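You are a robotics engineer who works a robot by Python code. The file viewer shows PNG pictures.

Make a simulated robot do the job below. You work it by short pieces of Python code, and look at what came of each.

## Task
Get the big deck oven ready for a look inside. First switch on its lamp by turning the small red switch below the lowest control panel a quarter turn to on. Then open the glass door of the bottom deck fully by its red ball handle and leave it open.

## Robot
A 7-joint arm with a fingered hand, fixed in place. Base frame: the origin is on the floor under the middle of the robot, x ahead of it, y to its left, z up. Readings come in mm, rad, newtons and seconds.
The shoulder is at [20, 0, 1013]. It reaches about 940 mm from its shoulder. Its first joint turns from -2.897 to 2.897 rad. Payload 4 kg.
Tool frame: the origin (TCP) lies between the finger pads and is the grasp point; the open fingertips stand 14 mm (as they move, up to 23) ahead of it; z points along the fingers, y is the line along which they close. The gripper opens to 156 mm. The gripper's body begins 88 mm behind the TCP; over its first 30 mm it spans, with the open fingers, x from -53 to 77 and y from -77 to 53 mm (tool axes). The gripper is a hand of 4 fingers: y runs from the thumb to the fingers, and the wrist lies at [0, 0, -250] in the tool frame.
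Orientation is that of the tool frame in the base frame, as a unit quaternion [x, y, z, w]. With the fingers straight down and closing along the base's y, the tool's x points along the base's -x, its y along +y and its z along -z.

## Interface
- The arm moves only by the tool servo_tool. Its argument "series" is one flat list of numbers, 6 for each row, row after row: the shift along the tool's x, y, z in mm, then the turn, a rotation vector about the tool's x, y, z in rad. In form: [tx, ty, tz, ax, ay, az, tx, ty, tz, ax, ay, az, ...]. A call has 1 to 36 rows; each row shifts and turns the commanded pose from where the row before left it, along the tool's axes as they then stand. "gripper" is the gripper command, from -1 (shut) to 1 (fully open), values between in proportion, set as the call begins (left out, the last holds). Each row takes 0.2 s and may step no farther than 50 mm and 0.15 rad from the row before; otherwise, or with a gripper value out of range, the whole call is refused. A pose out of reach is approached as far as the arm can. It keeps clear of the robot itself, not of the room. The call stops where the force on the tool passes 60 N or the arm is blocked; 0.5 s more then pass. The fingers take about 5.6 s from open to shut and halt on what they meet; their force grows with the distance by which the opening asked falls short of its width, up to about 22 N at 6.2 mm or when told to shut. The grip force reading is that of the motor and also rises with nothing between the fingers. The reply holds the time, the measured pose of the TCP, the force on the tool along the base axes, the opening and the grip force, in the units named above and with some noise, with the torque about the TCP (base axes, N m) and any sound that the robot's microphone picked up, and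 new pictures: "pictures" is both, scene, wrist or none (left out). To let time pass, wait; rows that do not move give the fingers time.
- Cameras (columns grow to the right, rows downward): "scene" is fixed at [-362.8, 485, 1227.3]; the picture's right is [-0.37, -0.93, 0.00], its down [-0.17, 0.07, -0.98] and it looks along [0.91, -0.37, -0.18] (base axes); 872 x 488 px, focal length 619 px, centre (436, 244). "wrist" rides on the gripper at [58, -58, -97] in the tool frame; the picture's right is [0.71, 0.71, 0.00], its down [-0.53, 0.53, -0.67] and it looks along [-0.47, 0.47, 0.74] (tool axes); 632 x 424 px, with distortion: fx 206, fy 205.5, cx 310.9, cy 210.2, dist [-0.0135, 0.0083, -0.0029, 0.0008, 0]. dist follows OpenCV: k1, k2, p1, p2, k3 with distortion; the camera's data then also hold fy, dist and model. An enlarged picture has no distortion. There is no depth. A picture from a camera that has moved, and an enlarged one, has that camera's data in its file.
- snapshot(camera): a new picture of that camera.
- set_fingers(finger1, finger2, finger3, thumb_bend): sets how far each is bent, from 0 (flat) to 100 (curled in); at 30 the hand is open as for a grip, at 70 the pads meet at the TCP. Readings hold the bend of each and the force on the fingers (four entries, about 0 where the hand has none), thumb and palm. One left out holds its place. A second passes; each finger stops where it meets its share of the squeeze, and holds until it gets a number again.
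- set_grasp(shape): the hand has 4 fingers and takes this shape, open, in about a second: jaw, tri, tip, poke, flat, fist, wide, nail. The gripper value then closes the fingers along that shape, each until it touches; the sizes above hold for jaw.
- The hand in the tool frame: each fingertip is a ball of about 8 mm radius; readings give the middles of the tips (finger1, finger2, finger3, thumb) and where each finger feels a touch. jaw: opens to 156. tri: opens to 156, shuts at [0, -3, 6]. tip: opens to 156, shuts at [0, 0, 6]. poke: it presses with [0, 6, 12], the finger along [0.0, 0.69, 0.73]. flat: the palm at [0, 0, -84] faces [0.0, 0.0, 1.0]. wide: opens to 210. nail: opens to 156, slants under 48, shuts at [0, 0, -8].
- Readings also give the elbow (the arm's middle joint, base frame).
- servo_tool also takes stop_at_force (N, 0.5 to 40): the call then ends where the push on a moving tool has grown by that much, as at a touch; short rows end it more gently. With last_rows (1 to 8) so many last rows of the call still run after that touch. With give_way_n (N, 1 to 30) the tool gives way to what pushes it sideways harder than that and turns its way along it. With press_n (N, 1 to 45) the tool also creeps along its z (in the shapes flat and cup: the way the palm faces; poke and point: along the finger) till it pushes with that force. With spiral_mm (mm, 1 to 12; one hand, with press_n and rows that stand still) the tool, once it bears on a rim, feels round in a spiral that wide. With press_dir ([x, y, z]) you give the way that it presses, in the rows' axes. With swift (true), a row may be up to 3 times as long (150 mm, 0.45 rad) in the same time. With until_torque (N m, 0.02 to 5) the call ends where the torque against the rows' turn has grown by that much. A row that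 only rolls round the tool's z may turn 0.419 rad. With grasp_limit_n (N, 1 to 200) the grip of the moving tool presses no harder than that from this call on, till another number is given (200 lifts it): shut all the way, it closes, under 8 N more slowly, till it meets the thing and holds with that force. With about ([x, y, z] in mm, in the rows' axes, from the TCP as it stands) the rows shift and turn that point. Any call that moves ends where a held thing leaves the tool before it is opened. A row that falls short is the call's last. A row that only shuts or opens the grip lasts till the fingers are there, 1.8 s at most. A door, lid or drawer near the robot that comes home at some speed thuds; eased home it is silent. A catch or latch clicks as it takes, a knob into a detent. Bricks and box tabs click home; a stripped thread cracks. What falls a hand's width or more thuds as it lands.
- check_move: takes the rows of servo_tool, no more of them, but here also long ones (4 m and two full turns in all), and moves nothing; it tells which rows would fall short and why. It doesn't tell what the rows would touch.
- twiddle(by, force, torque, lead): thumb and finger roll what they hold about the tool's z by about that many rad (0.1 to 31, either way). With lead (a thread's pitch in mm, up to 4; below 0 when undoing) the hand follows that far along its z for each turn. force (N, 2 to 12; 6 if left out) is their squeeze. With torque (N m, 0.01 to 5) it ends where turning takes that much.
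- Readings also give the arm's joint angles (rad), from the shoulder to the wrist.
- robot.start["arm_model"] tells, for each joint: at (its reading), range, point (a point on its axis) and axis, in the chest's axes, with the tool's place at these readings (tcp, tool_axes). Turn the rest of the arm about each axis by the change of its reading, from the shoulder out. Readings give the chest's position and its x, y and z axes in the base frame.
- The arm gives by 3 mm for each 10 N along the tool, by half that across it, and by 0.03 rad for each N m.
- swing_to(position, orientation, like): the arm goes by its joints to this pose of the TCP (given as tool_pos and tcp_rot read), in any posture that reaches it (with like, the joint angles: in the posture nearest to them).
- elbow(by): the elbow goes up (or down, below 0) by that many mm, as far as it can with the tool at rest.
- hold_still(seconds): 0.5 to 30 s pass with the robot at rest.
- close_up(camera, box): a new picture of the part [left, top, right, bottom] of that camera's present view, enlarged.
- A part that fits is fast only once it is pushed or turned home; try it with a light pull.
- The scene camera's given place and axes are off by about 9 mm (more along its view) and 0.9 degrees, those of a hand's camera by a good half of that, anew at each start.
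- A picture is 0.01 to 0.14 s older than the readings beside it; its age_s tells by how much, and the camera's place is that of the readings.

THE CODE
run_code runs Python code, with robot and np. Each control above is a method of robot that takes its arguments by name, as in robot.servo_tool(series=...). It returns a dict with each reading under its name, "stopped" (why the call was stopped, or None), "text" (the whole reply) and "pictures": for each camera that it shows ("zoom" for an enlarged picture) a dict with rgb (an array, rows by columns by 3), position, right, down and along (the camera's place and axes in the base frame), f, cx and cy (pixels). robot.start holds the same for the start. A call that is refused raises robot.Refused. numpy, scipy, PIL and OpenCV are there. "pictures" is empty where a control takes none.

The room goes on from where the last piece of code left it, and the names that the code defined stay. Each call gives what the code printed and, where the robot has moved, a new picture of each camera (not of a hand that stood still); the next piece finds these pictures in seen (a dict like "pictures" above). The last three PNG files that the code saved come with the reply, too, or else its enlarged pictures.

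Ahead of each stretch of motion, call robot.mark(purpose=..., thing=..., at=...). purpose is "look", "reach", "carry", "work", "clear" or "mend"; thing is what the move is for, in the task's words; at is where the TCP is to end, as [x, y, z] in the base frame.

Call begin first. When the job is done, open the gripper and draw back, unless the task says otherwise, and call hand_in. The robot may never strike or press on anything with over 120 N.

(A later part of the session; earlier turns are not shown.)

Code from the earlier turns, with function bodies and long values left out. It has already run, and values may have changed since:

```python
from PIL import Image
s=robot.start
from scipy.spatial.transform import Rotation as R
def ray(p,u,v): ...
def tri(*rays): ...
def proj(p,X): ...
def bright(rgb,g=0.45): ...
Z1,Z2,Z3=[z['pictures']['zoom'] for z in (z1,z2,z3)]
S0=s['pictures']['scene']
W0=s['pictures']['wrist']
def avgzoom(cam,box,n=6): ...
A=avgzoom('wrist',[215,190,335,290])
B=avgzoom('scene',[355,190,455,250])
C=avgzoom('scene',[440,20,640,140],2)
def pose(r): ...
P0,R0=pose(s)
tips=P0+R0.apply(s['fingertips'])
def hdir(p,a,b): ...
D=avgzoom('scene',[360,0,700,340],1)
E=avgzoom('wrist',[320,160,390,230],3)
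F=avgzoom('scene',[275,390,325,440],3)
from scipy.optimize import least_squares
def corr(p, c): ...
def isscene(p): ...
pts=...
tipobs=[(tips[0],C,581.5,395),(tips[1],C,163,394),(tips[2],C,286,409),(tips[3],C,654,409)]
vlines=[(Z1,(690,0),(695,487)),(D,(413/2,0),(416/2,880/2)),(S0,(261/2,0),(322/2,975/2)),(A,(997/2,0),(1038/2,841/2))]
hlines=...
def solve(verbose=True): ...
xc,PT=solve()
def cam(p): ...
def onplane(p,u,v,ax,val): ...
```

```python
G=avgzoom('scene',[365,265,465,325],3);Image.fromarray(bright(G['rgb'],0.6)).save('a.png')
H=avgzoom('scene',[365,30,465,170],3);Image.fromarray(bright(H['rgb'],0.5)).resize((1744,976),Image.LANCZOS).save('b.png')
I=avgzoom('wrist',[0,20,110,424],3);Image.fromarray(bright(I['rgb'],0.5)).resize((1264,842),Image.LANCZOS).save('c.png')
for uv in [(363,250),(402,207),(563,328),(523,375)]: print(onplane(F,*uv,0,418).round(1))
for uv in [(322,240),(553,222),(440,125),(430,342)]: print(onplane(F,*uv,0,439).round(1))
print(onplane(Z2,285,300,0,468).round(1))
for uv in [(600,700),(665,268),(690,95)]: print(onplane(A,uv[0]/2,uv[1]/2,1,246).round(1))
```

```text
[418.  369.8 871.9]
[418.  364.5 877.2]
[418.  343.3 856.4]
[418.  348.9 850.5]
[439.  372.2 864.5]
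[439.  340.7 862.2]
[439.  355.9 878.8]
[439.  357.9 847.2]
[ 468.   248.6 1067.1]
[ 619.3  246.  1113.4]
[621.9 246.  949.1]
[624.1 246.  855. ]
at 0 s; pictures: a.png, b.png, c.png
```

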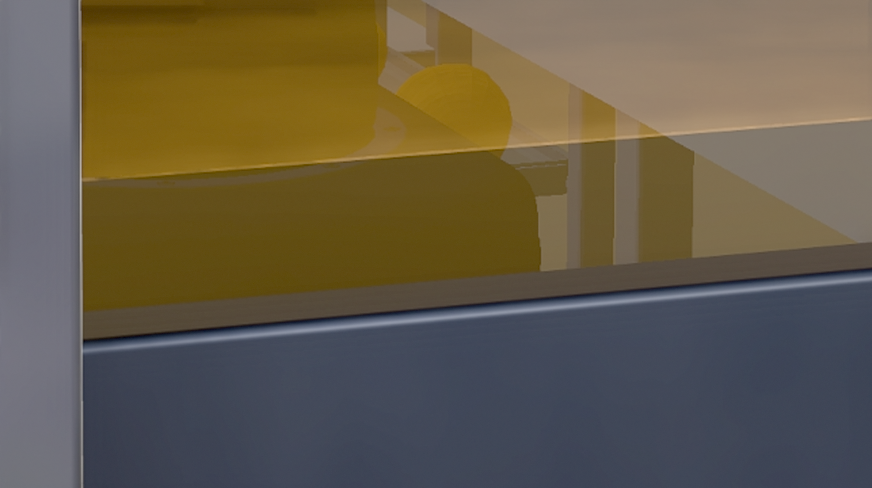

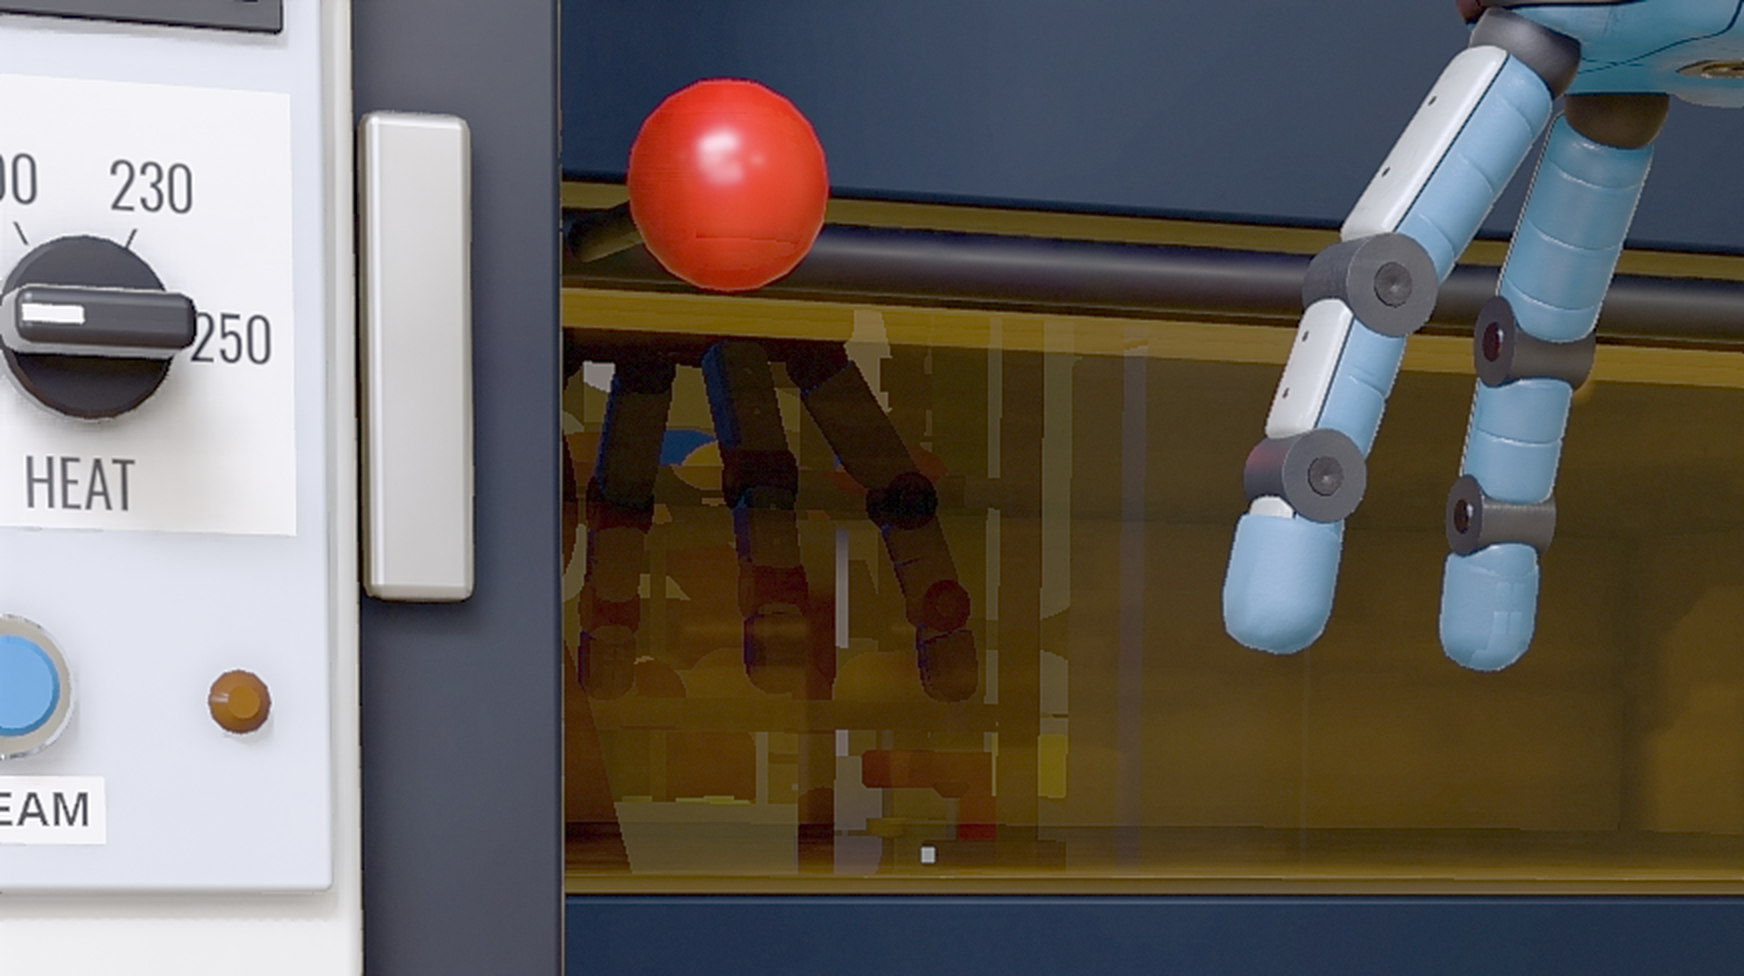

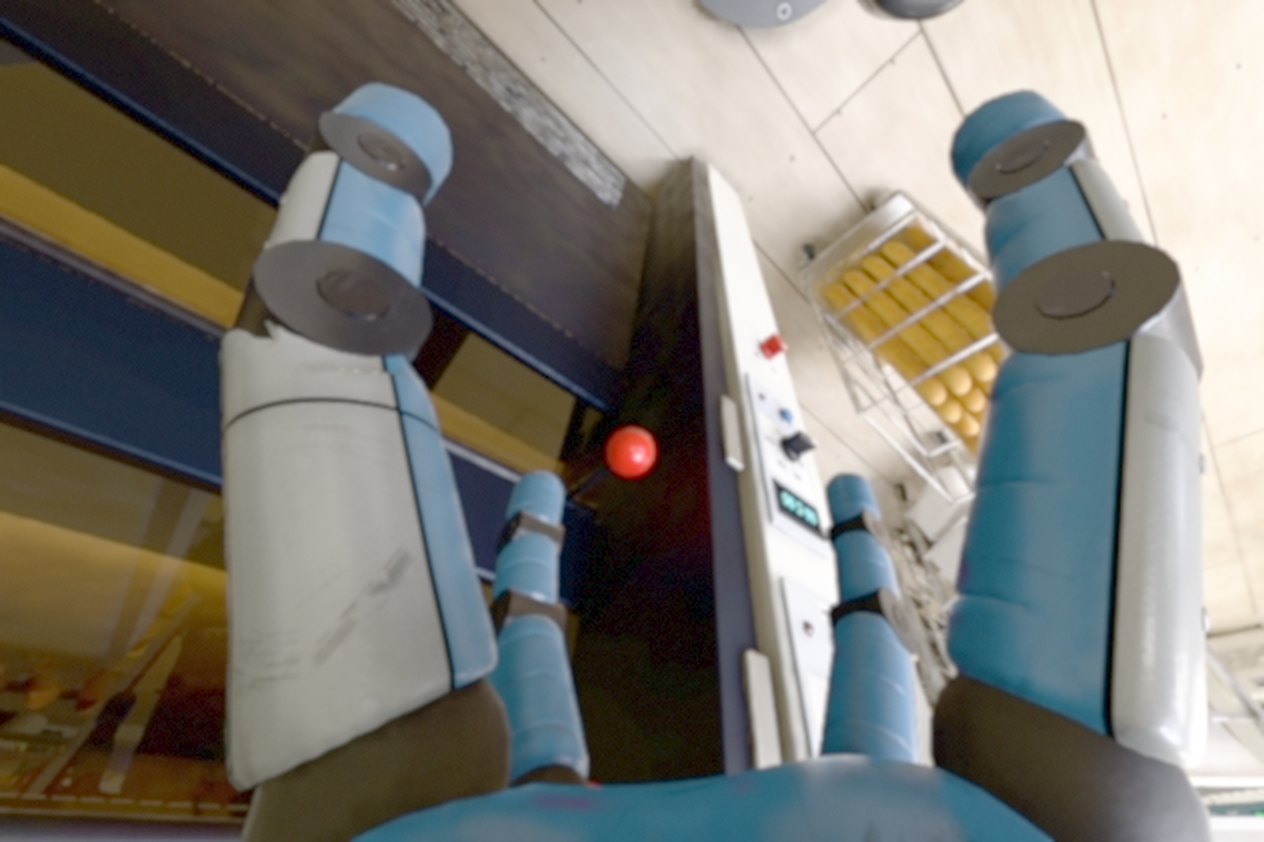

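```python
am=s['arm_model'];q0=np.array(am['at']);rng=np.array(am['range']);CH=np.array([0,0,1013.])
def fk(q):
    Rr=np.eye(3);t=np.zeros(3);js=[]
    for i in range(7):
        p=np.array(am['point'][i]);a=np.array(am['axis'][i]);a=a/np.linalg.norm(a)
        js.append(Rr@p+t+CH)
        Ri=R.from_rotvec(a*(q[i]-q0[i])).as_matrix()
        t=t+Rr@(p-Ri@p);Rr=Rr@Ri
    return Rr@np.array(am['tcp'])+t+CH,R.from_matrix(Rr@np.array(am['tool_axes']).T),np.array(js)
def ik(P,Q,qi,w=0.5):
    def res(q):
        p,r,_=fk(q);return np.r_[p-P,300*(r*Q.inv()).as_rotvec(),w*(q-qi)]
    o=least_squares(res,np.clip(qi,rng[:,0]+1e-4,rng[:,1]-1e-4),bounds=(rng[:,0],rng[:,1]))
    return o.x,np.linalg.norm(o.fun[:6])
def rows_of(poses):
    out=[]
    for (p,r),(p2,r2) in zip(poses[:-1],poses[1:]):
        out+=list(r.inv().apply(p2-p))+list((r.inv()*r2).as_rotvec())
    return [float(v) for v in out]
def bez(ctrl,t):
    c=[np.array(a,float) for a in ctrl]
    while len(c)>1:c=[(1-t)*a+t*b for a,b in zip(c[:-1],c[1:])]
    return c[0]
def ease(t): return 0.5*t+0.5*(3*t*t-2*t**3)
def path(ctrl,Ra,Rb,n,rend=1.0):
    rv=(Ra.inv()*Rb).as_rotvec()
    return [(bez(ctrl,ease(i/n)),Ra*R.from_rotvec(rv*ease(min(1,i/n/rend)))) for i in range(n+1)]
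def mx(rows):
    a=np.array(rows).reshape(-1,6);return len(a),np.linalg.norm(a[:,:3],axis=1).max().round(1),np.linalg.norm(a[:,3:],axis=1).max().round(3)
RF=R.from_matrix(np.array([[0,0,-1],[0,1,0],[1,0,0]]).T)
def roll(d): return R.from_rotvec([0,0,np.radians(d)])
SW=np.array([417,356.5,863.])
for r0 in(-45,135):
    ps=path([P0,[330,200,1150],[330,350,900],SW-[55,0,0]],R0,RF*roll(r0),20)
    ps2=ps+path([ps[-1][0],SW+[6,0,0]],RF*roll(r0),RF*roll(r0),2)[1:]+path([SW+[6,0,0]]*2,RF*roll(r0),RF*roll(r0+90),6)[1:]
    q=q0.copy()
    for p,r in ps2[1::2]:
        q,e=ik(p,r,q);print(p.round(0),q.round(2),round(e,1),fk(q)[2][3].round(0))
    print(mx(rows_of(ps)));print(robot.check_move(series=rows_of(ps2)))
```

```text
[ 326.   88. 1253.] [ 1.05 -0.38  0.89  1.38 -2.83 -1.94  1.48] 0.0 [  -4.  101. 1324.]
[ 327.  117. 1223.] [ 0.96 -0.53  0.82  1.55 -2.78 -1.78  1.44] 0.0 [ -41.  133. 1306.]
[ 328.  154. 1180.] [ 0.85 -0.71  0.81  1.75 -2.72 -1.56  1.42] 0.0 [ -86.  163. 1277.]
[ 330.  196. 1126.] [ 0.76 -0.89  0.88  1.96 -2.65 -1.32  1.44] 0.0 [-134.  185. 1236.]
[ 332.  240. 1065.] [ 0.68 -1.07  1.03  2.13 -2.57 -1.06  1.5 ] 0.0 [-175.  199. 1186.]
[ 335.  280. 1005.] [ 0.64 -1.25  1.25  2.23 -2.47 -0.82  1.58] 0.0 [-204.  211. 1126.]
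[340. 313. 951.] [ 0.62 -1.45  1.46  2.25 -2.39 -0.64  1.7 ] 0.0 [-221.  218. 1056.]
[346. 336. 909.] [ 0.62 -1.47  1.69  2.22 -2.76 -0.43  2.17] 0.0 [-223.  218. 1042.]
[353. 350. 881.] [ 0.64 -1.47  1.76  2.24 -2.86 -0.3   2.25] 38.4 [-219.  223. 1040.]
[359. 356. 867.] [ 0.65 -1.47  1.78  2.28 -2.86 -0.18  2.2 ] 72.5 [-216.  226. 1039.]
[392. 356. 863.] [ 0.76 -1.47  1.78  2.26 -2.86 -0.07  2.15] 82.3 [-191.  249. 1039.]
[423. 356. 863.] [ 1.08 -1.24  2.2   2.08 -1.44  0.7   0.86] 0.0 [-102.  293. 1097.]
[423. 356. 863.] [ 1.05 -1.29  2.16  2.08 -1.39  0.66  1.44] 0.0 [-112.  292. 1084.]
[423. 356. 863.] [ 1.01 -1.35  2.12  2.08 -1.33  0.59  2.02] 0.0 [-125.  289. 1066.]
(20, np.float64(37.6), np.float64(0.107))
{'stopped': None, 'text': "would fall short: row 1, 2, 3, 4, 5, 6, 7, 8, 9, 10, 11, 12, 13, 14, 15, 16, 17, 18, 19, 20, 21, 22, 23, 24, 25, 26, 27, 28 (row 1: the arm would meet the robot's body; short by 7.0 mm and 0.017 rad; another posture of the arm reaches the last pose)\nfingertips at the last pose, as now bent (base frame): [[429.0, 418.0, 803.0], [429.0, 418.0, 924.0], [429.0, 297.0, 924.0], [429.0, 296.0, 803.0]]", 'would fall short': "row 1, 2, 3, 4, 5, 6, 7, 8, 9, 10, 11, 12, 13, 14, 15, 16, 17, 18, 19, 20, 21, 22, 23, 24, 25, 26, 27, 28 (row 1: the arm would meet the robot's body; short by 7.0 mm and 0.017 rad; another posture of the arm reaches the last pose)", 'fingertips at the last pose, as now bent (base frame)': [[429.0, 418.0, 803.0], [429.0, 418.0, 924.0], [429.0, 297.0, 924.0], [429.0, 296.0, 803.0]], 'pictures': {}}
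[ 326.   88. 1253.] [ 1.07 -0.36  0.88  1.38 -2.78 -1.96  1.54] 0.0 [   0.   96. 1326.]
[ 327.  117. 1223.] [ 1.03 -0.49  0.77  1.57 -2.59 -1.85  1.62] 0.0 [ -25.  124. 1313.]
[ 328.  154. 1180.] [ 0.97 -0.65  0.69  1.83 -2.36 -1.69  1.72] 0.0 [ -59.  157. 1290.]
[ 330.  196. 1126.] [ 0.89 -0.84  0.67  2.14 -2.1  -1.49  1.82] 0.0 [-101.  188. 1252.]
[ 332.  240. 1065.] [ 0.79 -1.04  0.76  2.44 -1.75 -1.24  1.94] 0.0 [-151.  207. 1201.]
[ 335.  280. 1005.] [ 0.65 -1.12  1.04  2.57 -1.37 -0.86  2.12] 22.1 [-188.  198. 1171.]
[340. 313. 951.] [ 0.61 -1.47  1.45  2.57 -0.87 -0.59  2.46] 30.8 [-224.  216. 1052.]
[346. 336. 909.] [ 0.55 -1.47  1.78  2.54  0.1  -0.26  1.99] 0.0 [-239.  199. 1039.]
[353. 350. 881.] [ 0.71 -1.27  2.03  2.35  1.54 -0.45  0.72] 0.0 [-197.  232. 1095.]
[359. 356. 867.] [ 0.84 -1.25  2.16  2.2   1.84 -0.65  0.57] 0.0 [-166.  256. 1097.]
[392. 356. 863.] [ 0.95 -1.3   2.15  2.11  1.87 -0.65  0.59] 0.0 [-141.  277. 1081.]
[423. 356. 863.] [ 1.   -1.37  2.11  2.08  1.84 -0.57  0.82] 0.0 [-129.  288. 1060.]
[423. 356. 863.] [ 0.94 -1.47  2.04  2.08  1.97 -0.48  1.35] 0.0 [-145.  283. 1030.]
[423. 356. 863.] [ 0.94 -1.47  2.04  2.08  1.97 -0.48  1.94] 0.0 [-145.  283. 1030.]
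(20, np.float64(37.6), np.float64(0.162))
{'stopped': None, 'text': "would fall short: row 1, 2, 3, 4, 5, 6, 7, 8, 9, 10, 11, 12, 13, 14, 15, 16, 17, 18, 19, 20, 21, 22, 23, 24, 25, 26, 27, 28 (row 1: the arm would meet the robot's body; short by 4.0 mm and 0.017 rad; another posture of the arm reaches the last pose)\nfingertips at the last pose, as now bent (base frame): [[429.0, 296.0, 924.0], [429.0, 296.0, 802.0], [429.0, 418.0, 802.0], [429.0, 418.0, 924.0]]", 'would fall short': "row 1, 2, 3, 4, 5, 6, 7, 8, 9, 10, 11, 12, 13, 14, 15, 16, 17, 18, 19, 20, 21, 22, 23, 24, 25, 26, 27, 28 (row 1: the arm would meet the robot's body; short by 4.0 mm and 0.017 rad; another posture of the arm reaches the last pose)", 'fingertips at the last pose, as now bent (base frame)': [[429.0, 296.0, 924.0], [429.0, 296.0, 802.0], [429.0, 418.0, 802.0], [429.0, 418.0, 924.0]], 'pictures': {}}
at 0 s; pictures: scene, wrist
```

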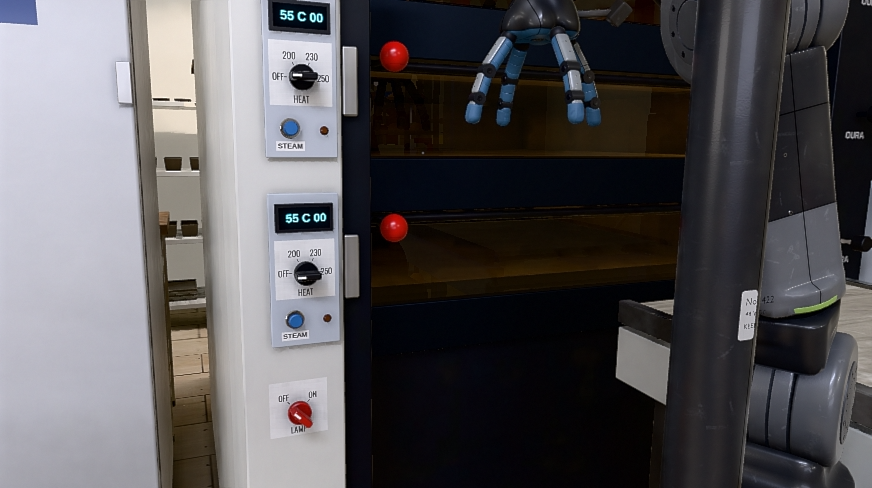

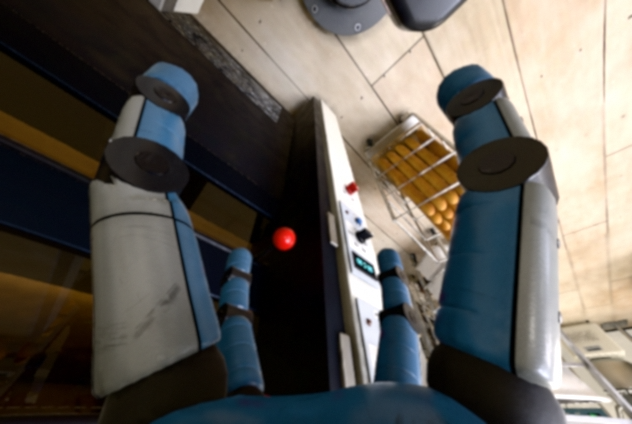

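```python
J=avgzoom('wrist',[280,0,500,90],2);Image.fromarray(bright(J['rgb'],0.7)).resize((1264,842),Image.LANCZOS).save('a.png')
K=avgzoom('scene',[620,240,872,488],1);Image.fromarray(bright(K['rgb'],0.7)).resize((1744,976),Image.LANCZOS).save('b.png')
L=avgzoom('scene',[620,0,872,248],1);Image.fromarray(bright(L['rgb'],0.7)).resize((1744,976),Image.LANCZOS).save('c.png')
def chk(ps): 
    c=robot.check_move(series=rows_of(ps));return c.get('would fall short',c['text'])
for d in [(30,0,0),(-30,0,0),(0,30,0),(0,-30,0),(0,0,30),(0,0,-30),(0,0,-150),(0,100,-150)]:
    print(d,chk([(P0,R0),(P0+d,R0)]))
for a in(-0.1,-0.4,-0.8):
    print(a,chk([(P0,R0),(P0,R.from_rotvec([0,a,0])*R0)]))
```

```text
(30, 0, 0) every row is in reach
fingertips at the last pose, as now bent (base frame): [[269.0, 78.0, 1258.0], [355.0, 164.0, 1258.0], [441.0, 78.0, 1258.0], [355.0, -8.0, 1258.0]]
(-30, 0, 0) row 1 (row 1: the arm would meet the robot's body; short by 22.0 mm and 0.0 rad; another posture of the arm reaches the last pose)
(0, 30, 0) every row is in reach
fingertips at the last pose, as now bent (base frame): [[239.0, 108.0, 1258.0], [325.0, 194.0, 1258.0], [411.0, 108.0, 1258.0], [325.0, 22.0, 1258.0]]
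(0, -30, 0) every row is in reach
fingertips at the last pose, as now bent (base frame): [[239.0, 48.0, 1258.0], [325.0, 134.0, 1258.0], [411.0, 48.0, 1258.0], [325.0, -38.0, 1258.0]]
(0, 0, 30) row 1 (row 1: joint 5, 6 at its end (1 is at the shoulder); short by 26.0 mm and 0.0 rad; no clear posture reaches the last pose from here; it does with the tool turned by [0.262, 0.0, 0.0] rad about the base axes)
(0, 0, -30) row 1 (row 1: the arm would meet the robot's body; short by 17.0 mm and 0.0 rad; another posture of the arm reaches the last pose)
(0, 0, -150) row 1 (row 1: the arm would meet the robot's body; short by 137.0 mm and 0.0 rad; another posture of the arm reaches the last pose)
(0, 100, -150) row 1 (row 1: the arm would meet the robot's body; short by 167.0 mm and 0.0 rad; another posture of the arm reaches the last pose)
-0.1 row 1 (row 1: the arm would meet the robot's body; short by 0.0 mm and 0.07 rad; another posture of the arm reaches the last pose)
-0.4 row 1 (row 1: the arm would meet the robot's body; short by 0.0 mm and 0.367 rad; another posture of the arm reaches the last pose)
-0.8 row 1 (row 1: the arm would meet the robot's body; short by 0.0 mm and 0.768 rad; another posture of the arm reaches the last pose)
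at 0 s; pictures: scene, wrist, a.png, b.png, c.png
```

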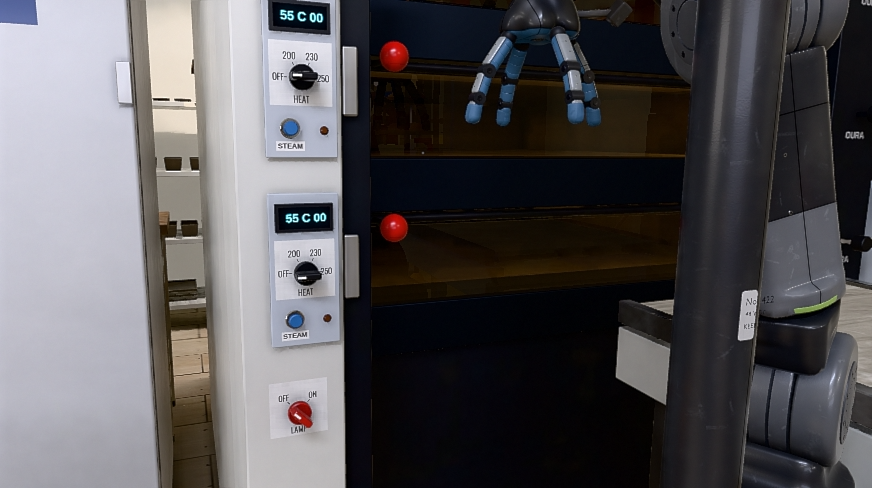

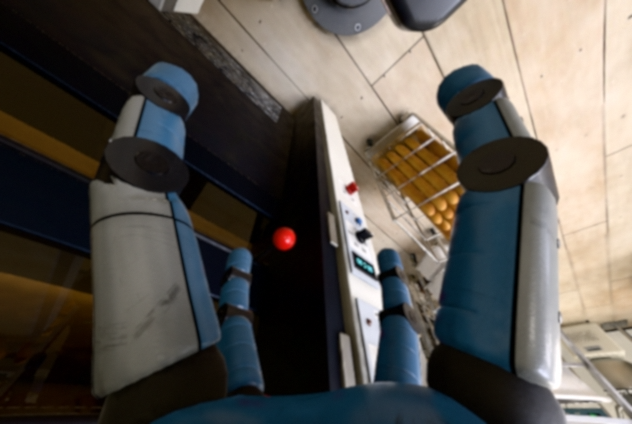

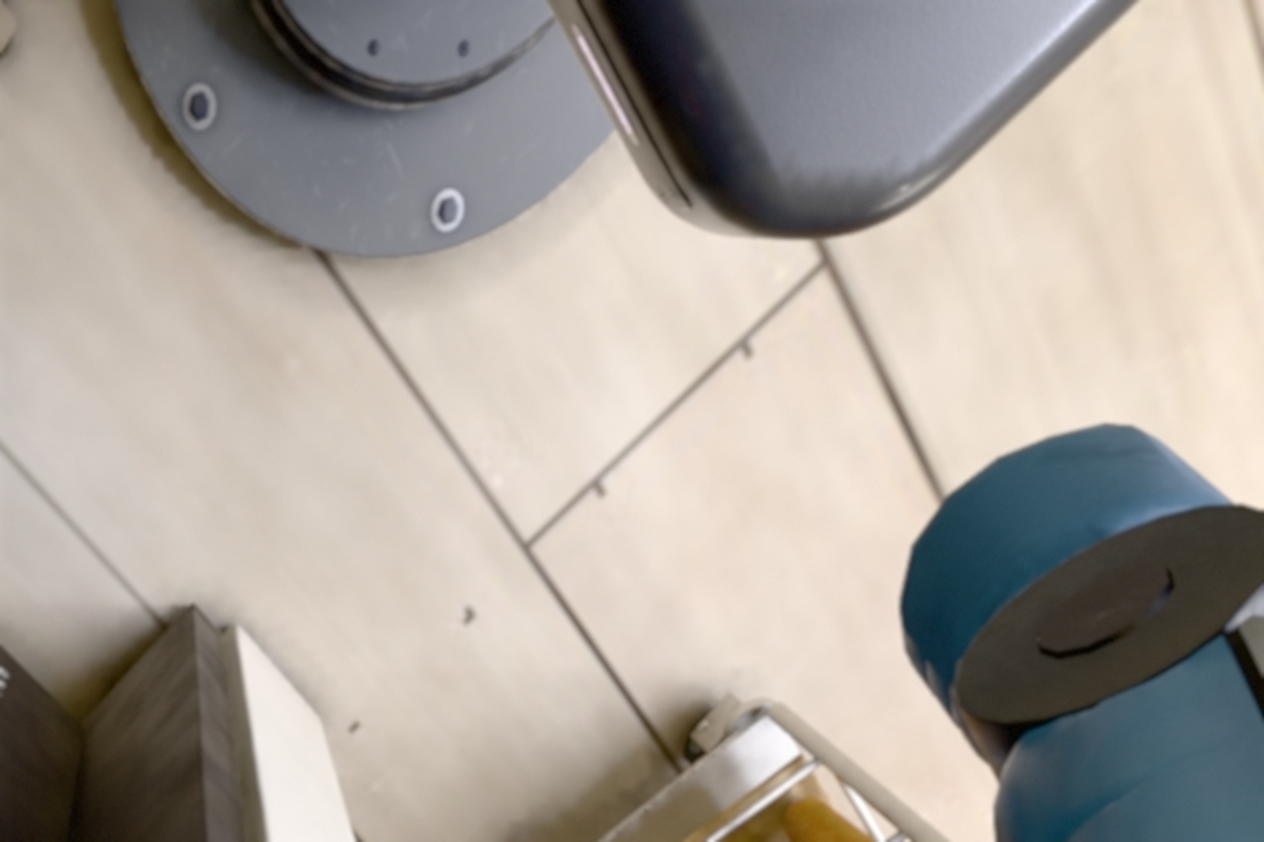

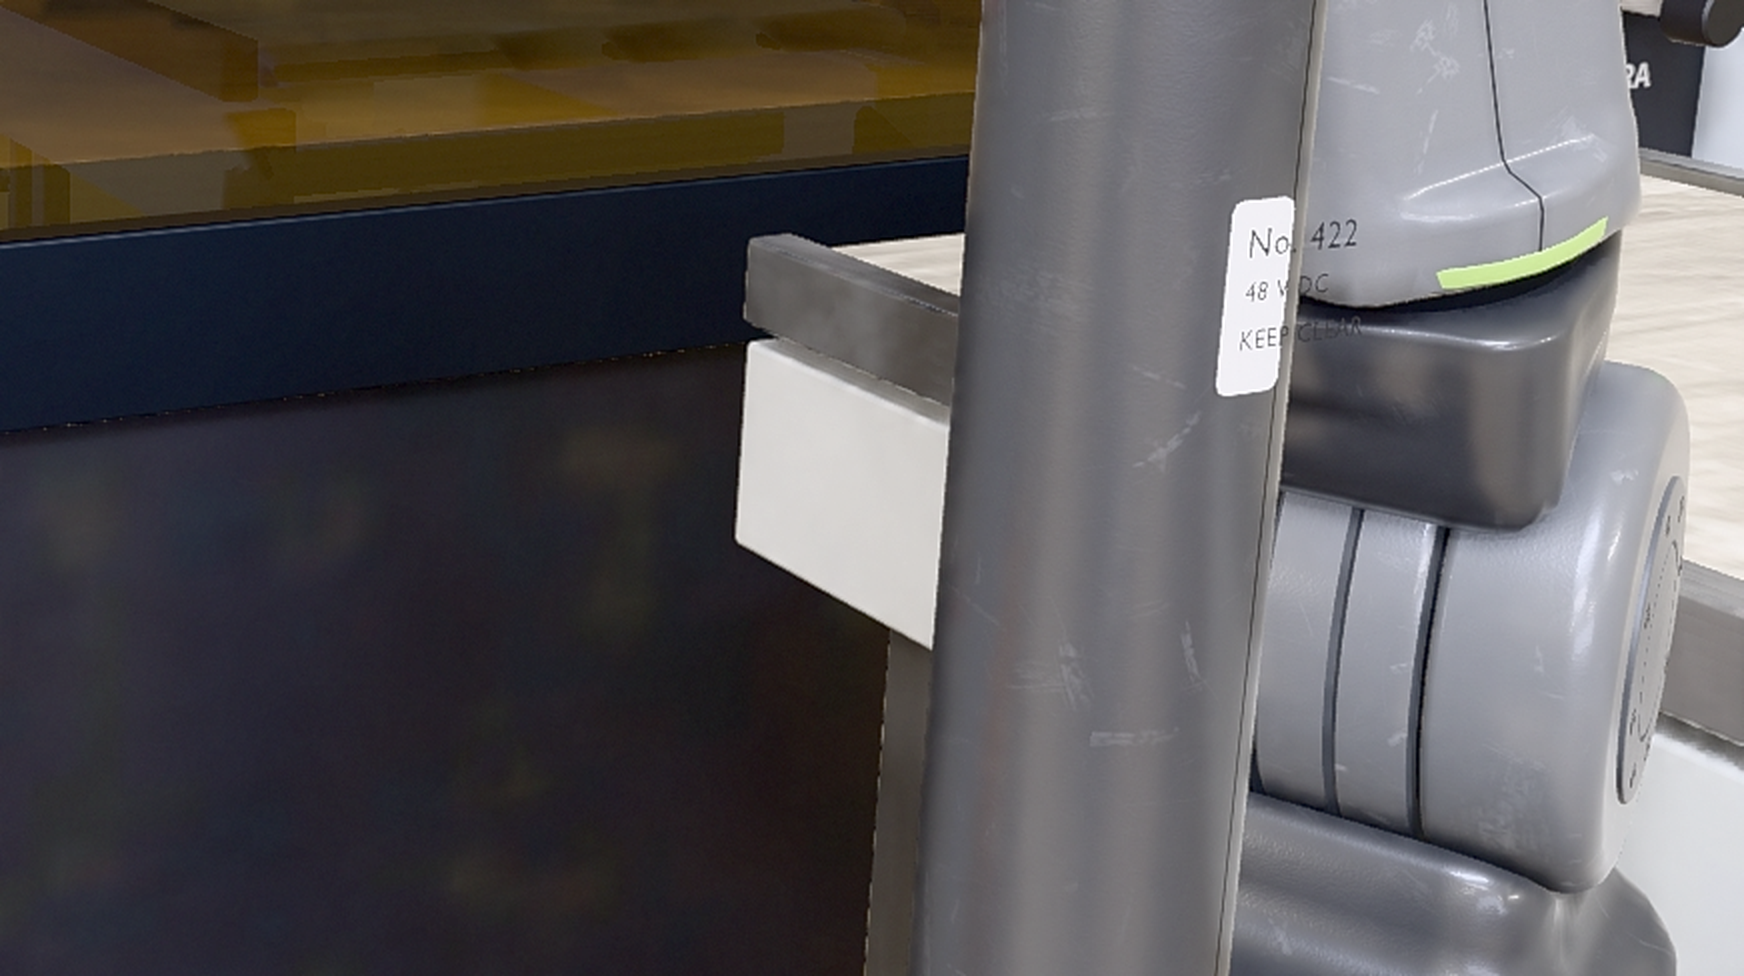

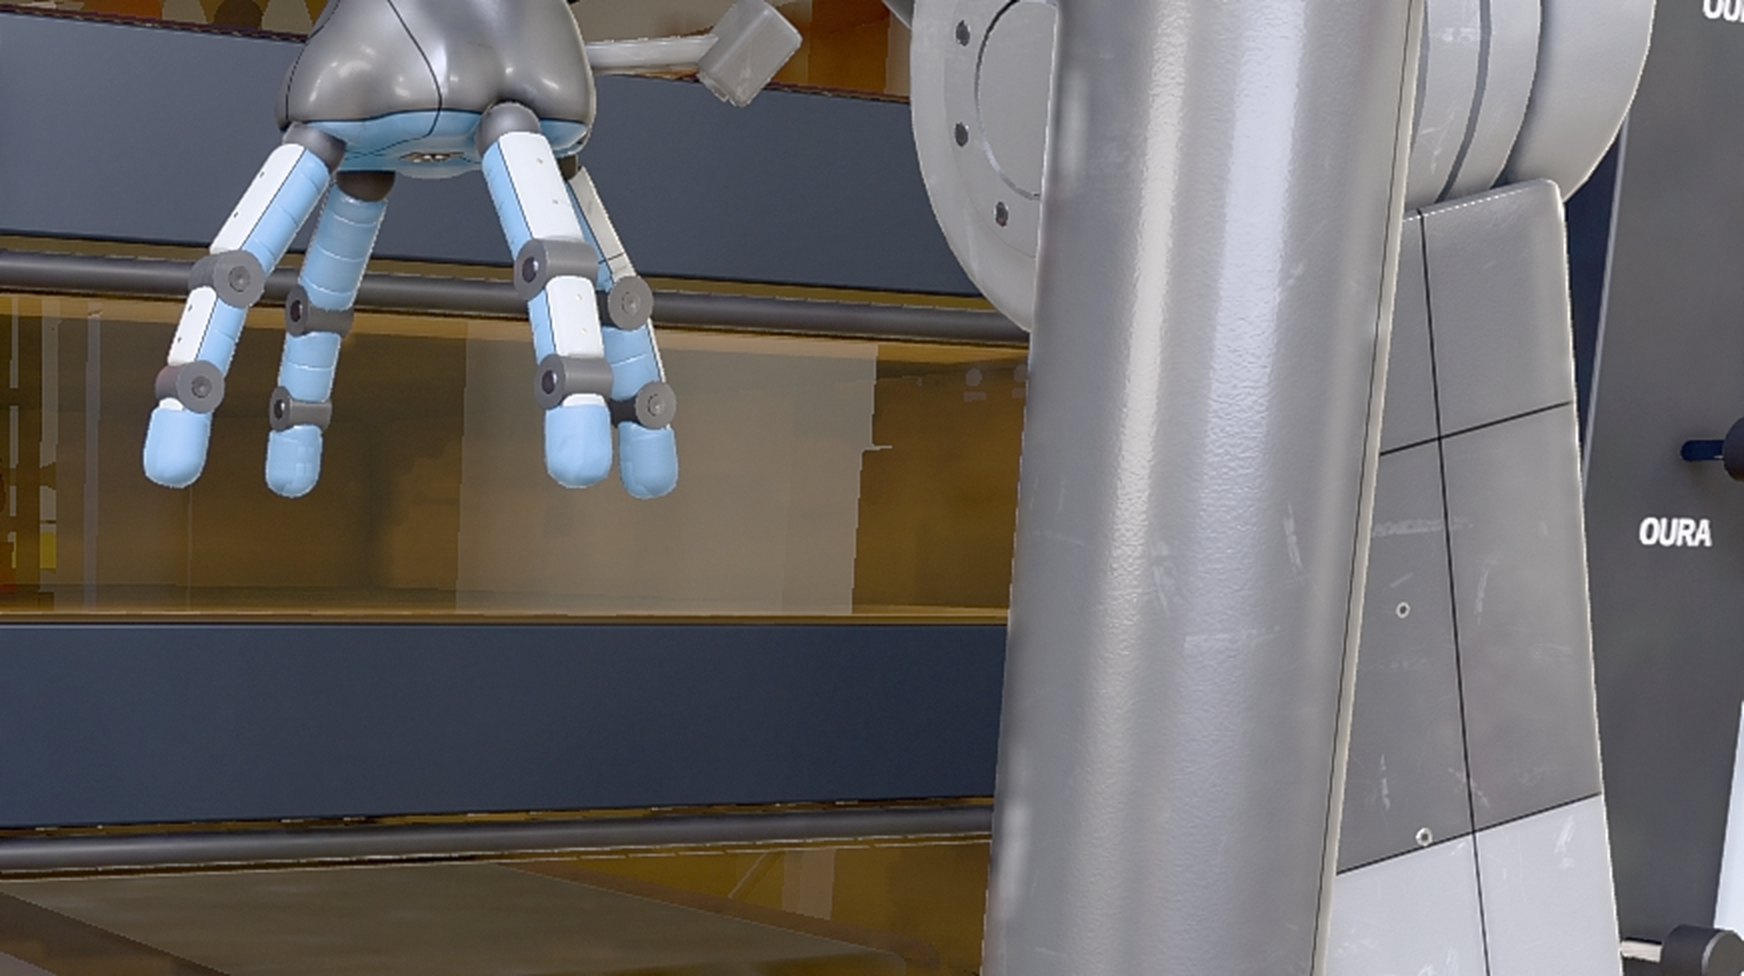

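```python
def rz(d): return R.from_rotvec([0,0,np.radians(d)])
for d in [(0,100,0),(0,200,-50),(-100,250,-30),(50,100,-100),(100,0,-200)]:
    print(d,chk([(P0,R0),(P0+d,R0)])[:110], ik(P0+d,R0,q0)[0].round(2))
rs=np.random.RandomState(0);sol=[]
PRE=SW-[60,0,0]
for r0 in(-45,135):
  for k in range(40):
    q,e=ik(PRE,RF*roll(r0),rs.uniform(rng[:,0],rng[:,1]),w=0.05)
    if e<0.5:
        T=np.array([fk(q0+(q-q0)*t)[0] for t in np.linspace(0,1,21)])
        u=(PRE-P0)/np.linalg.norm(PRE-P0)
        dev=np.linalg.norm(np.cross(T-P0,u),axis=1).max()
        sol.append((r0,q,fk(q)[2][3],dev,T[:,0].max(),T[:,1].max()))
for a in sorted(sol,key=lambda a:a[3]):
    if a[2][0]>-60 and a[2][2]>1000: print(a[0],a[1].round(2),a[2].round(0),np.round(a[3:]))
```

```text
(0, 100, 0) every row is in reach
fingertips at the last pose, as now bent (base frame): [[239.0, 178.0, 1258.0], [325.0,  [ 1.19 -0.3   1.29  1.2  -2.82 -2.01  1.8 ]
(0, 200, -50) every row is in reach
fingertips at the last pose, as now bent (base frame): [[239.0, 278.0, 1208.0], [325.0,  [ 1.35 -0.57  1.37  1.21 -2.52 -1.98  1.83]
(-100, 250, -30) row 1 (row 1: the arm would meet the robot's body; short by 257.0 mm and 0.0 rad; another posture of the arm r [ 0.98 -0.52  1.29  1.22 -2.58 -2.01  2.11]
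(50, 100, -100) every row is in reach
fingertips at the last pose, as now bent (base frame): [[289.0, 178.0, 1158.0], [375.0,  [ 1.35 -0.45  1.34  1.46 -2.7  -1.76  1.64]
(100, 0, -200) every row is in reach
fingertips at the last pose, as now bent (base frame): [[339.0, 78.0, 1058.0], [425.0, 1 [ 1.61 -0.43  1.47  1.71 -2.71 -1.49  1.38]
135 [-0.63  1.01  0.71  2.15  0.93 -2.01  0.37] [ 240.  192. 1162.] [266. 468. 385.]
135 [-0.63  1.01  0.71  2.15  0.93 -2.01  0.37] [ 240.  192. 1162.] [266. 468. 385.]
135 [-0.63  1.01  0.71  2.15  0.93 -2.01  0.37] [ 240.  192. 1162.] [266. 468. 385.]
-45 [-0.63  1.01  0.71  2.15  0.93 -2.01 -2.77] [ 240.  192. 1162.] [266. 468. 385.]
-45 [-0.72  0.96  0.62  2.15  1.   -1.94 -2.72] [ 220.  203. 1176.] [278. 467. 394.]
135 [-0.79  0.92  0.55  2.15  1.06 -1.89  0.45] [ 203.  211. 1185.] [288. 466. 402.]
135 [-0.83  0.9   0.51  2.15  1.09 -1.86  0.47] [ 192.  216. 1190.] [293. 465. 406.]
-45 [-0.84  0.9   0.5   2.15  1.09 -1.85 -2.67] [ 191.  216. 1191.] [294. 465. 407.]
135 [-1.16  0.81  0.17  2.15  1.26 -1.63  0.57] [ 118.  242. 1211.] [324. 465. 437.]
135 [-1.53  0.81 -0.2   2.15  1.42 -1.39  0.62] [  37.  262. 1210.] [345. 468. 467.]
-45 [ 1.24 -0.93  2.57  2.15  1.6  -1.12 -2.5 ] [ -52.  272. 1182.] [465. 377. 611.]
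at 0 s; pictures: scene, wrist
```

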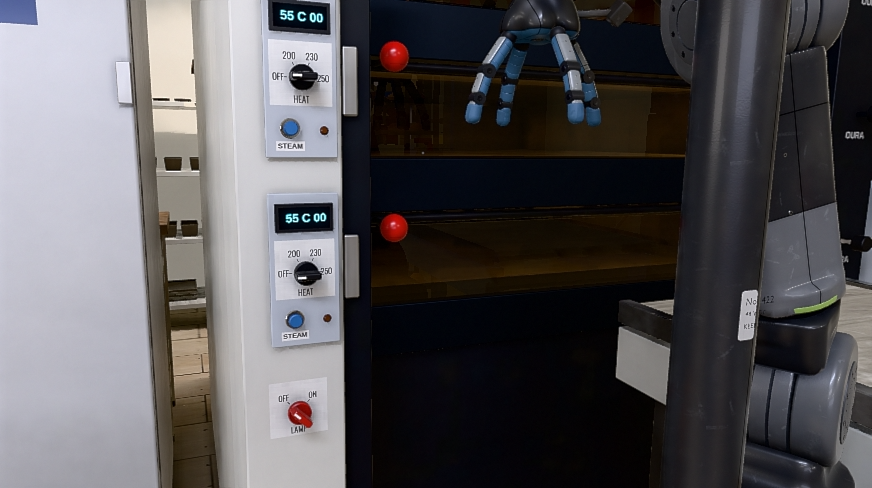

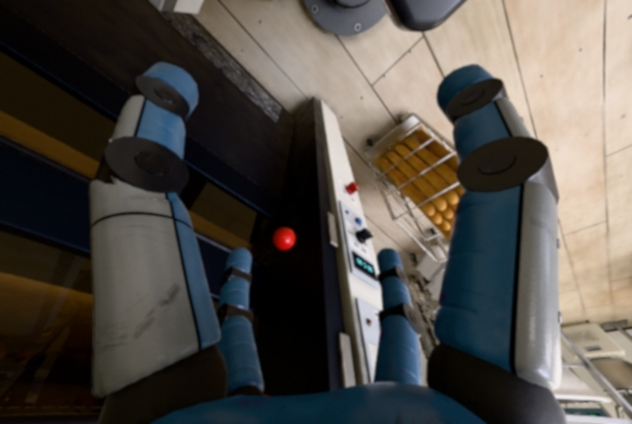

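```python
for z in(850,930,1000):
    print(z,[onplane(J,u/2,v/2,2,z).round(0)[:2] for u,v in[(550,0),(660,190),(800,235),(920,195),(1130,0)]])
for uv in [(694,0),(663,480),(792,0),(741,480)]:
    o,d=ray(cam(S0),*uv);print(uv,np.degrees(np.arctan2(d[1],d[0])).round(2))
for nm,p,r in [('-x',P0+[-8,0,0],R0),('-z',P0+[0,0,-13],R0),('yz',P0+np.array([0,100,-150])*13/180,R0),('xy',P0+np.array([-100,250,-30])*14/271,R0),('rot',P0,R.from_rotvec([0,-.032,0])*R0)]:
    q,e=ik(p,r,q0);print(nm,q.round(3),fk(q)[2][3].round(0))
for d in [(0,200,-50),(50,100,-100),(100,0,-200),(0,-100,0),(0,-200,-50),(0,-100,-50),(30,0,-100),(20,0,-100),(40,0,-100)]:
    q=q0.copy();E_=[]
    for t in np.linspace(0,1,21)[1:]:
        q,e=ik(P0+np.array(d)*t,R0,q);E_.append(np.r_[fk(q)[2][3][:2].round(0),q[1].round(2)])
    print(d,chk([(P0,R0),(P0+d,R0)])[:75].split('\n')[0],np.array(E_)[[1,4,9,19]].tolist())
print(fk(q0)[2].round(0))
```

```text
850 [array([156.,  63.]), array([154., 124.]), array([127., 166.]), array([ 96., 184.]), array([ 34., 184.])]
930 [array([173.,  56.]), array([171., 107.]), array([149., 142.]), array([122., 157.]), array([ 70., 158.])]
1000 [array([188.,  50.]), array([186.,  92.]), array([168., 122.]), array([145., 135.]), array([102., 135.])]
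(694, 0) -43.18
(663, 480) -43.81
(792, 0) -50.24
(741, 480) -50.19
-x [ 1.068 -0.35   0.886  1.343 -2.842 -2.006  1.488] [   2.   92. 1327.]
-z [ 1.071 -0.348  0.902  1.379 -2.845 -1.966  1.489] [   3.   92. 1327.]
yz [ 1.074 -0.345  0.923  1.365 -2.842 -1.972  1.512] [   4.   92. 1327.]
xy [ 1.073 -0.345  0.928  1.332 -2.837 -2.002  1.528] [   4.   93. 1327.]
rot [ 1.069 -0.351  0.886  1.343 -2.838 -1.974  1.488] [   2.   93. 1327.]
(0, 200, -50) every row is in reach [[7.0, 91.0, -0.33], [5.0, 98.0, -0.35], [6.0, 111.0, -0.38], [20.0, 153.0, -0.49]]
(50, 100, -100) every row is in reach [[8.0, 88.0, -0.32], [9.0, 91.0, -0.33], [12.0, 94.0, -0.32], [27.0, 107.0, -0.33]]
(100, 0, -200) every row is in reach [[8.0, 87.0, -0.32], [10.0, 88.0, -0.32], [19.0, 89.0, -0.31], [59.0, 95.0, -0.3]]
(0, -100, 0) every row is in reach [[9.0, 85.0, -0.32], [11.0, 86.0, -0.33], [15.0, 88.0, -0.33], [29.0, 88.0, -0.33]]
(0, -200, -50) every row is in reach [[7.0, 87.0, -0.33], [9.0, 91.0, -0.35], [19.0, 95.0, -0.36], [56.0, 84.0, -0.34]]
(0, -100, -50) every row is in reach [[7.0, 87.0, -0.33], [4.0, 89.0, -0.34], [3.0, 94.0, -0.36], [10.0, 101.0, -0.39]]
(30, 0, -100) row 1 (row 1: the arm would meet the robot's body; short by 65.0 mm and 0.0 [[7.0, 89.0, -0.33], [4.0, 92.0, -0.34], [1.0, 96.0, -0.36], [0.0, 99.0, -0.37]]
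(20, 0, -100) row 1 (row 1: the arm would meet the robot's body; short by 75.0 mm and 0.0 [[6.0, 89.0, -0.33], [2.0, 94.0, -0.35], [-3.0, 100.0, -0.38], [-8.0, 108.0, -0.4]]
(40, 0, -100) every row is in reach [[7.0, 88.0, -0.33], [6.0, 90.0, -0.33], [5.0, 92.0, -0.34], [9.0, 90.0, -0.32]]
[[  20.    0.  848.]
 [  20.    0. 1013.]
 [   6.   27. 1106.]
 [   9.   86. 1329.]
 [ 100.   91. 1411.]
 [ 325.   78. 1514.]
 [ 325.   78. 1444.]]
at 0 s; pictures: scene, wrist
```

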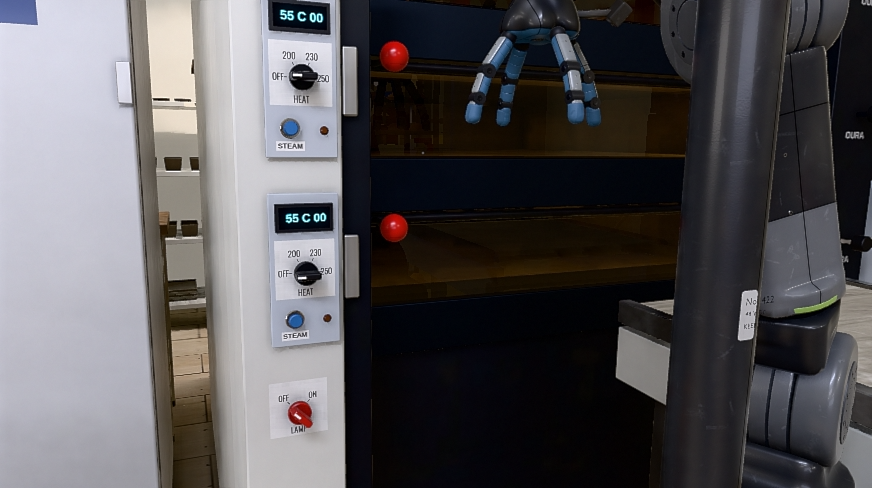

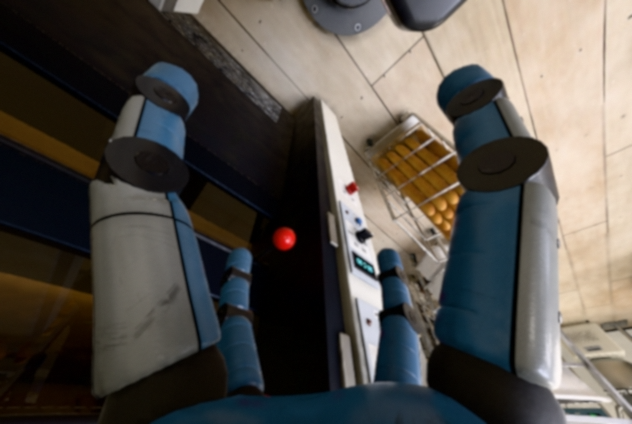

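```python
from scipy.optimize import minimize
AX=np.array([np.array(a)/np.linalg.norm(a) for a in am['axis']]);PP=np.array(am['point'],float)
KK=[np.array([[0,-a[2],a[1]],[a[2],0,-a[0]],[-a[1],a[0],0]]) for a in AX];TA=np.array(am['tool_axes']).T
def fkv(Q):
    n=len(Q);Rr=np.tile(np.eye(3),(n,1,1));t=np.zeros((n,3));js=[]
    for i in range(7):
        js.append(Rr@PP[i]+t+CH);th=(Q[:,i]-q0[i])[:,None,None]
        Ri=np.eye(3)+np.sin(th)*KK[i]+(1-np.cos(th))*(KK[i]@KK[i])
        t=t+np.einsum('nij,nj->ni',Rr,PP[i]-Ri@PP[i]);Rr=Rr@Ri
    return Rr@np.array(am['tcp'])+t+CH,Rr@TA,np.stack(js,1)
HP=np.array([[86,0,6],[0,86,6],[-86,0,6],[0,-86,6],[62,-62,-105],[0,0,-110],[0,0,-180],[0,0,-250.]]);HR=np.array([12,12,12,12,28,58,55,60.])
def boxd(X,lo,hi):
    d=np.maximum(np.array(lo)-X,X-np.array(hi));return np.linalg.norm(np.maximum(d,0),axis=-1)+np.minimum(d.max(-1),0)
def roomd(X):
    return np.min([boxd(X,[446,246,0],[1500,1200,2200]),boxd(X,[408,325,980],[450,375,1700]),boxd(X,[415,338,845],[450,375,881]),boxd(X,[618,-1500,0],[1500,300,2200]),
      boxd(X,[498,178,1078],[630,220,1120]),boxd(X,[498,178,1335],[630,220,1385]),boxd(X,[80,680,0],[470,1300,1900])],0)
def clear(T,Rm): return (roomd(T[:,None]+np.einsum('nij,kj->nki',Rm,HP))-HR).min(1)
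ts=np.linspace(0,1,25)[:,None]
def ev(qm,Rg):
    T,Rm,Jn=fkv(q0+(qm-q0)*ts)
    u=T[-1]-P0;tt=np.clip((T-P0)@u/(u@u),0,1);dev=np.linalg.norm(T-P0-tt[:,None]*u,axis=1).max()
    Ls=np.linalg.norm(np.diff(T,axis=0),axis=1).sum();rr=R.from_matrix(Rm);Lr=(rr[:-1].inv()*rr[1:]).magnitude().sum()
    return dict(dev=dev,L=Ls,Lr=Lr,L2=np.linalg.norm(T[-1]-PRE),Lr2=(rr[-1].inv()*Rg).magnitude(),cl=clear(T,Rm).min(),ex=Jn[1:,3,0].min(),sink=T[-1,2]-T[:,2].min())
best=[]
for r0,q7 in((135,0.57),(-45,-2.57)):
    Rg=RF*roll(r0);qg=np.array([-1.16,.81,.17,2.15,1.26,-1.63,q7])
    def cost(qm):
        e=ev(qm,Rg)
        return e['L']+e['L2']+100*(e['Lr']+e['Lr2'])+10*max(0,e['dev']-150)+10*max(0,55-e['cl'])+10*max(0,10-e['ex'])+10*max(0,e['sink']-20)+60*np.sum((qm-qg)[[0,2,6]]**2)
    bd=[(-1.8,0),(0.2,1.2),(-.8,.8),(1.5,2.45),(0.5,1.6),(-1.8,-0.55),(-2.9,2.9)]
    for k in range(3):
        x0=qg+rs.randn(7)*.15;x0[5]=-.7
        o=minimize(cost,np.clip(x0,*np.array(bd).T),bounds=bd,method='Powell',options=dict(maxfev=2500))
        best.append((o.fun,r0,o.x));print(r0,round(o.fun),o.x.round(2),{k:round(float(v),1) for k,v in ev(o.x,Rg).items()},fk(o.x)[0].round(0))
```

```text
135 2240 [-1.6   0.2  -0.19  2.19  0.5  -1.8   0.48] {'dev': 192.5, 'L': 685.5, 'Lr': 4.0, 'L2': 458.4, 'Lr2': 1.1, 'cl': 55.0, 'ex': -3.4, 'sink': 20.0} [ 200.  473. 1278.]
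135 2249 [-1.58  0.2  -0.16  2.19  0.5  -1.8   0.48] {'dev': 193.6, 'L': 687.7, 'Lr': 4.0, 'L2': 457.9, 'Lr2': 1.1, 'cl': 55.0, 'ex': -3.2, 'sink': 20.0} [ 202.  473. 1278.]
135 2286 [-1.44  0.2  -0.03  2.18  0.5  -1.8   0.47] {'dev': 198.6, 'L': 696.8, 'Lr': 4.1, 'L2': 454.0, 'Lr2': 1.1, 'cl': 55.0, 'ex': -2.2, 'sink': 20.0} [ 210.  472. 1277.]
-45 2753 [-0.27  0.24 -0.6   2.45  0.5  -1.8  -2.66] {'dev': 177.8, 'L': 729.6, 'Lr': 6.0, 'L2': 679.6, 'Lr2': 1.2, 'cl': 31.4, 'ex': 7.3, 'sink': 0.0} [ 435. -236. 1187.]
-45 2462 [-1.56  0.2  -0.14  2.17  0.5  -1.75 -2.41] {'dev': 197.4, 'L': 698.4, 'Lr': 5.6, 'L2': 460.1, 'Lr2': 1.2, 'cl': 55.0, 'ex': -3.1, 'sink': 20.0} [ 204.  483. 1278.]
-45 2444 [-1.49  0.2  -0.08  2.18  0.5  -1.8  -2.42] {'dev': 196.9, 'L': 693.5, 'Lr': 5.6, 'L2': 455.2, 'Lr2': 1.3, 'cl': 55.0, 'ex': -2.6, 'sink': 20.0} [ 208.  472. 1277.]
at 0 s; pictures: none, as the robot has not moved
```

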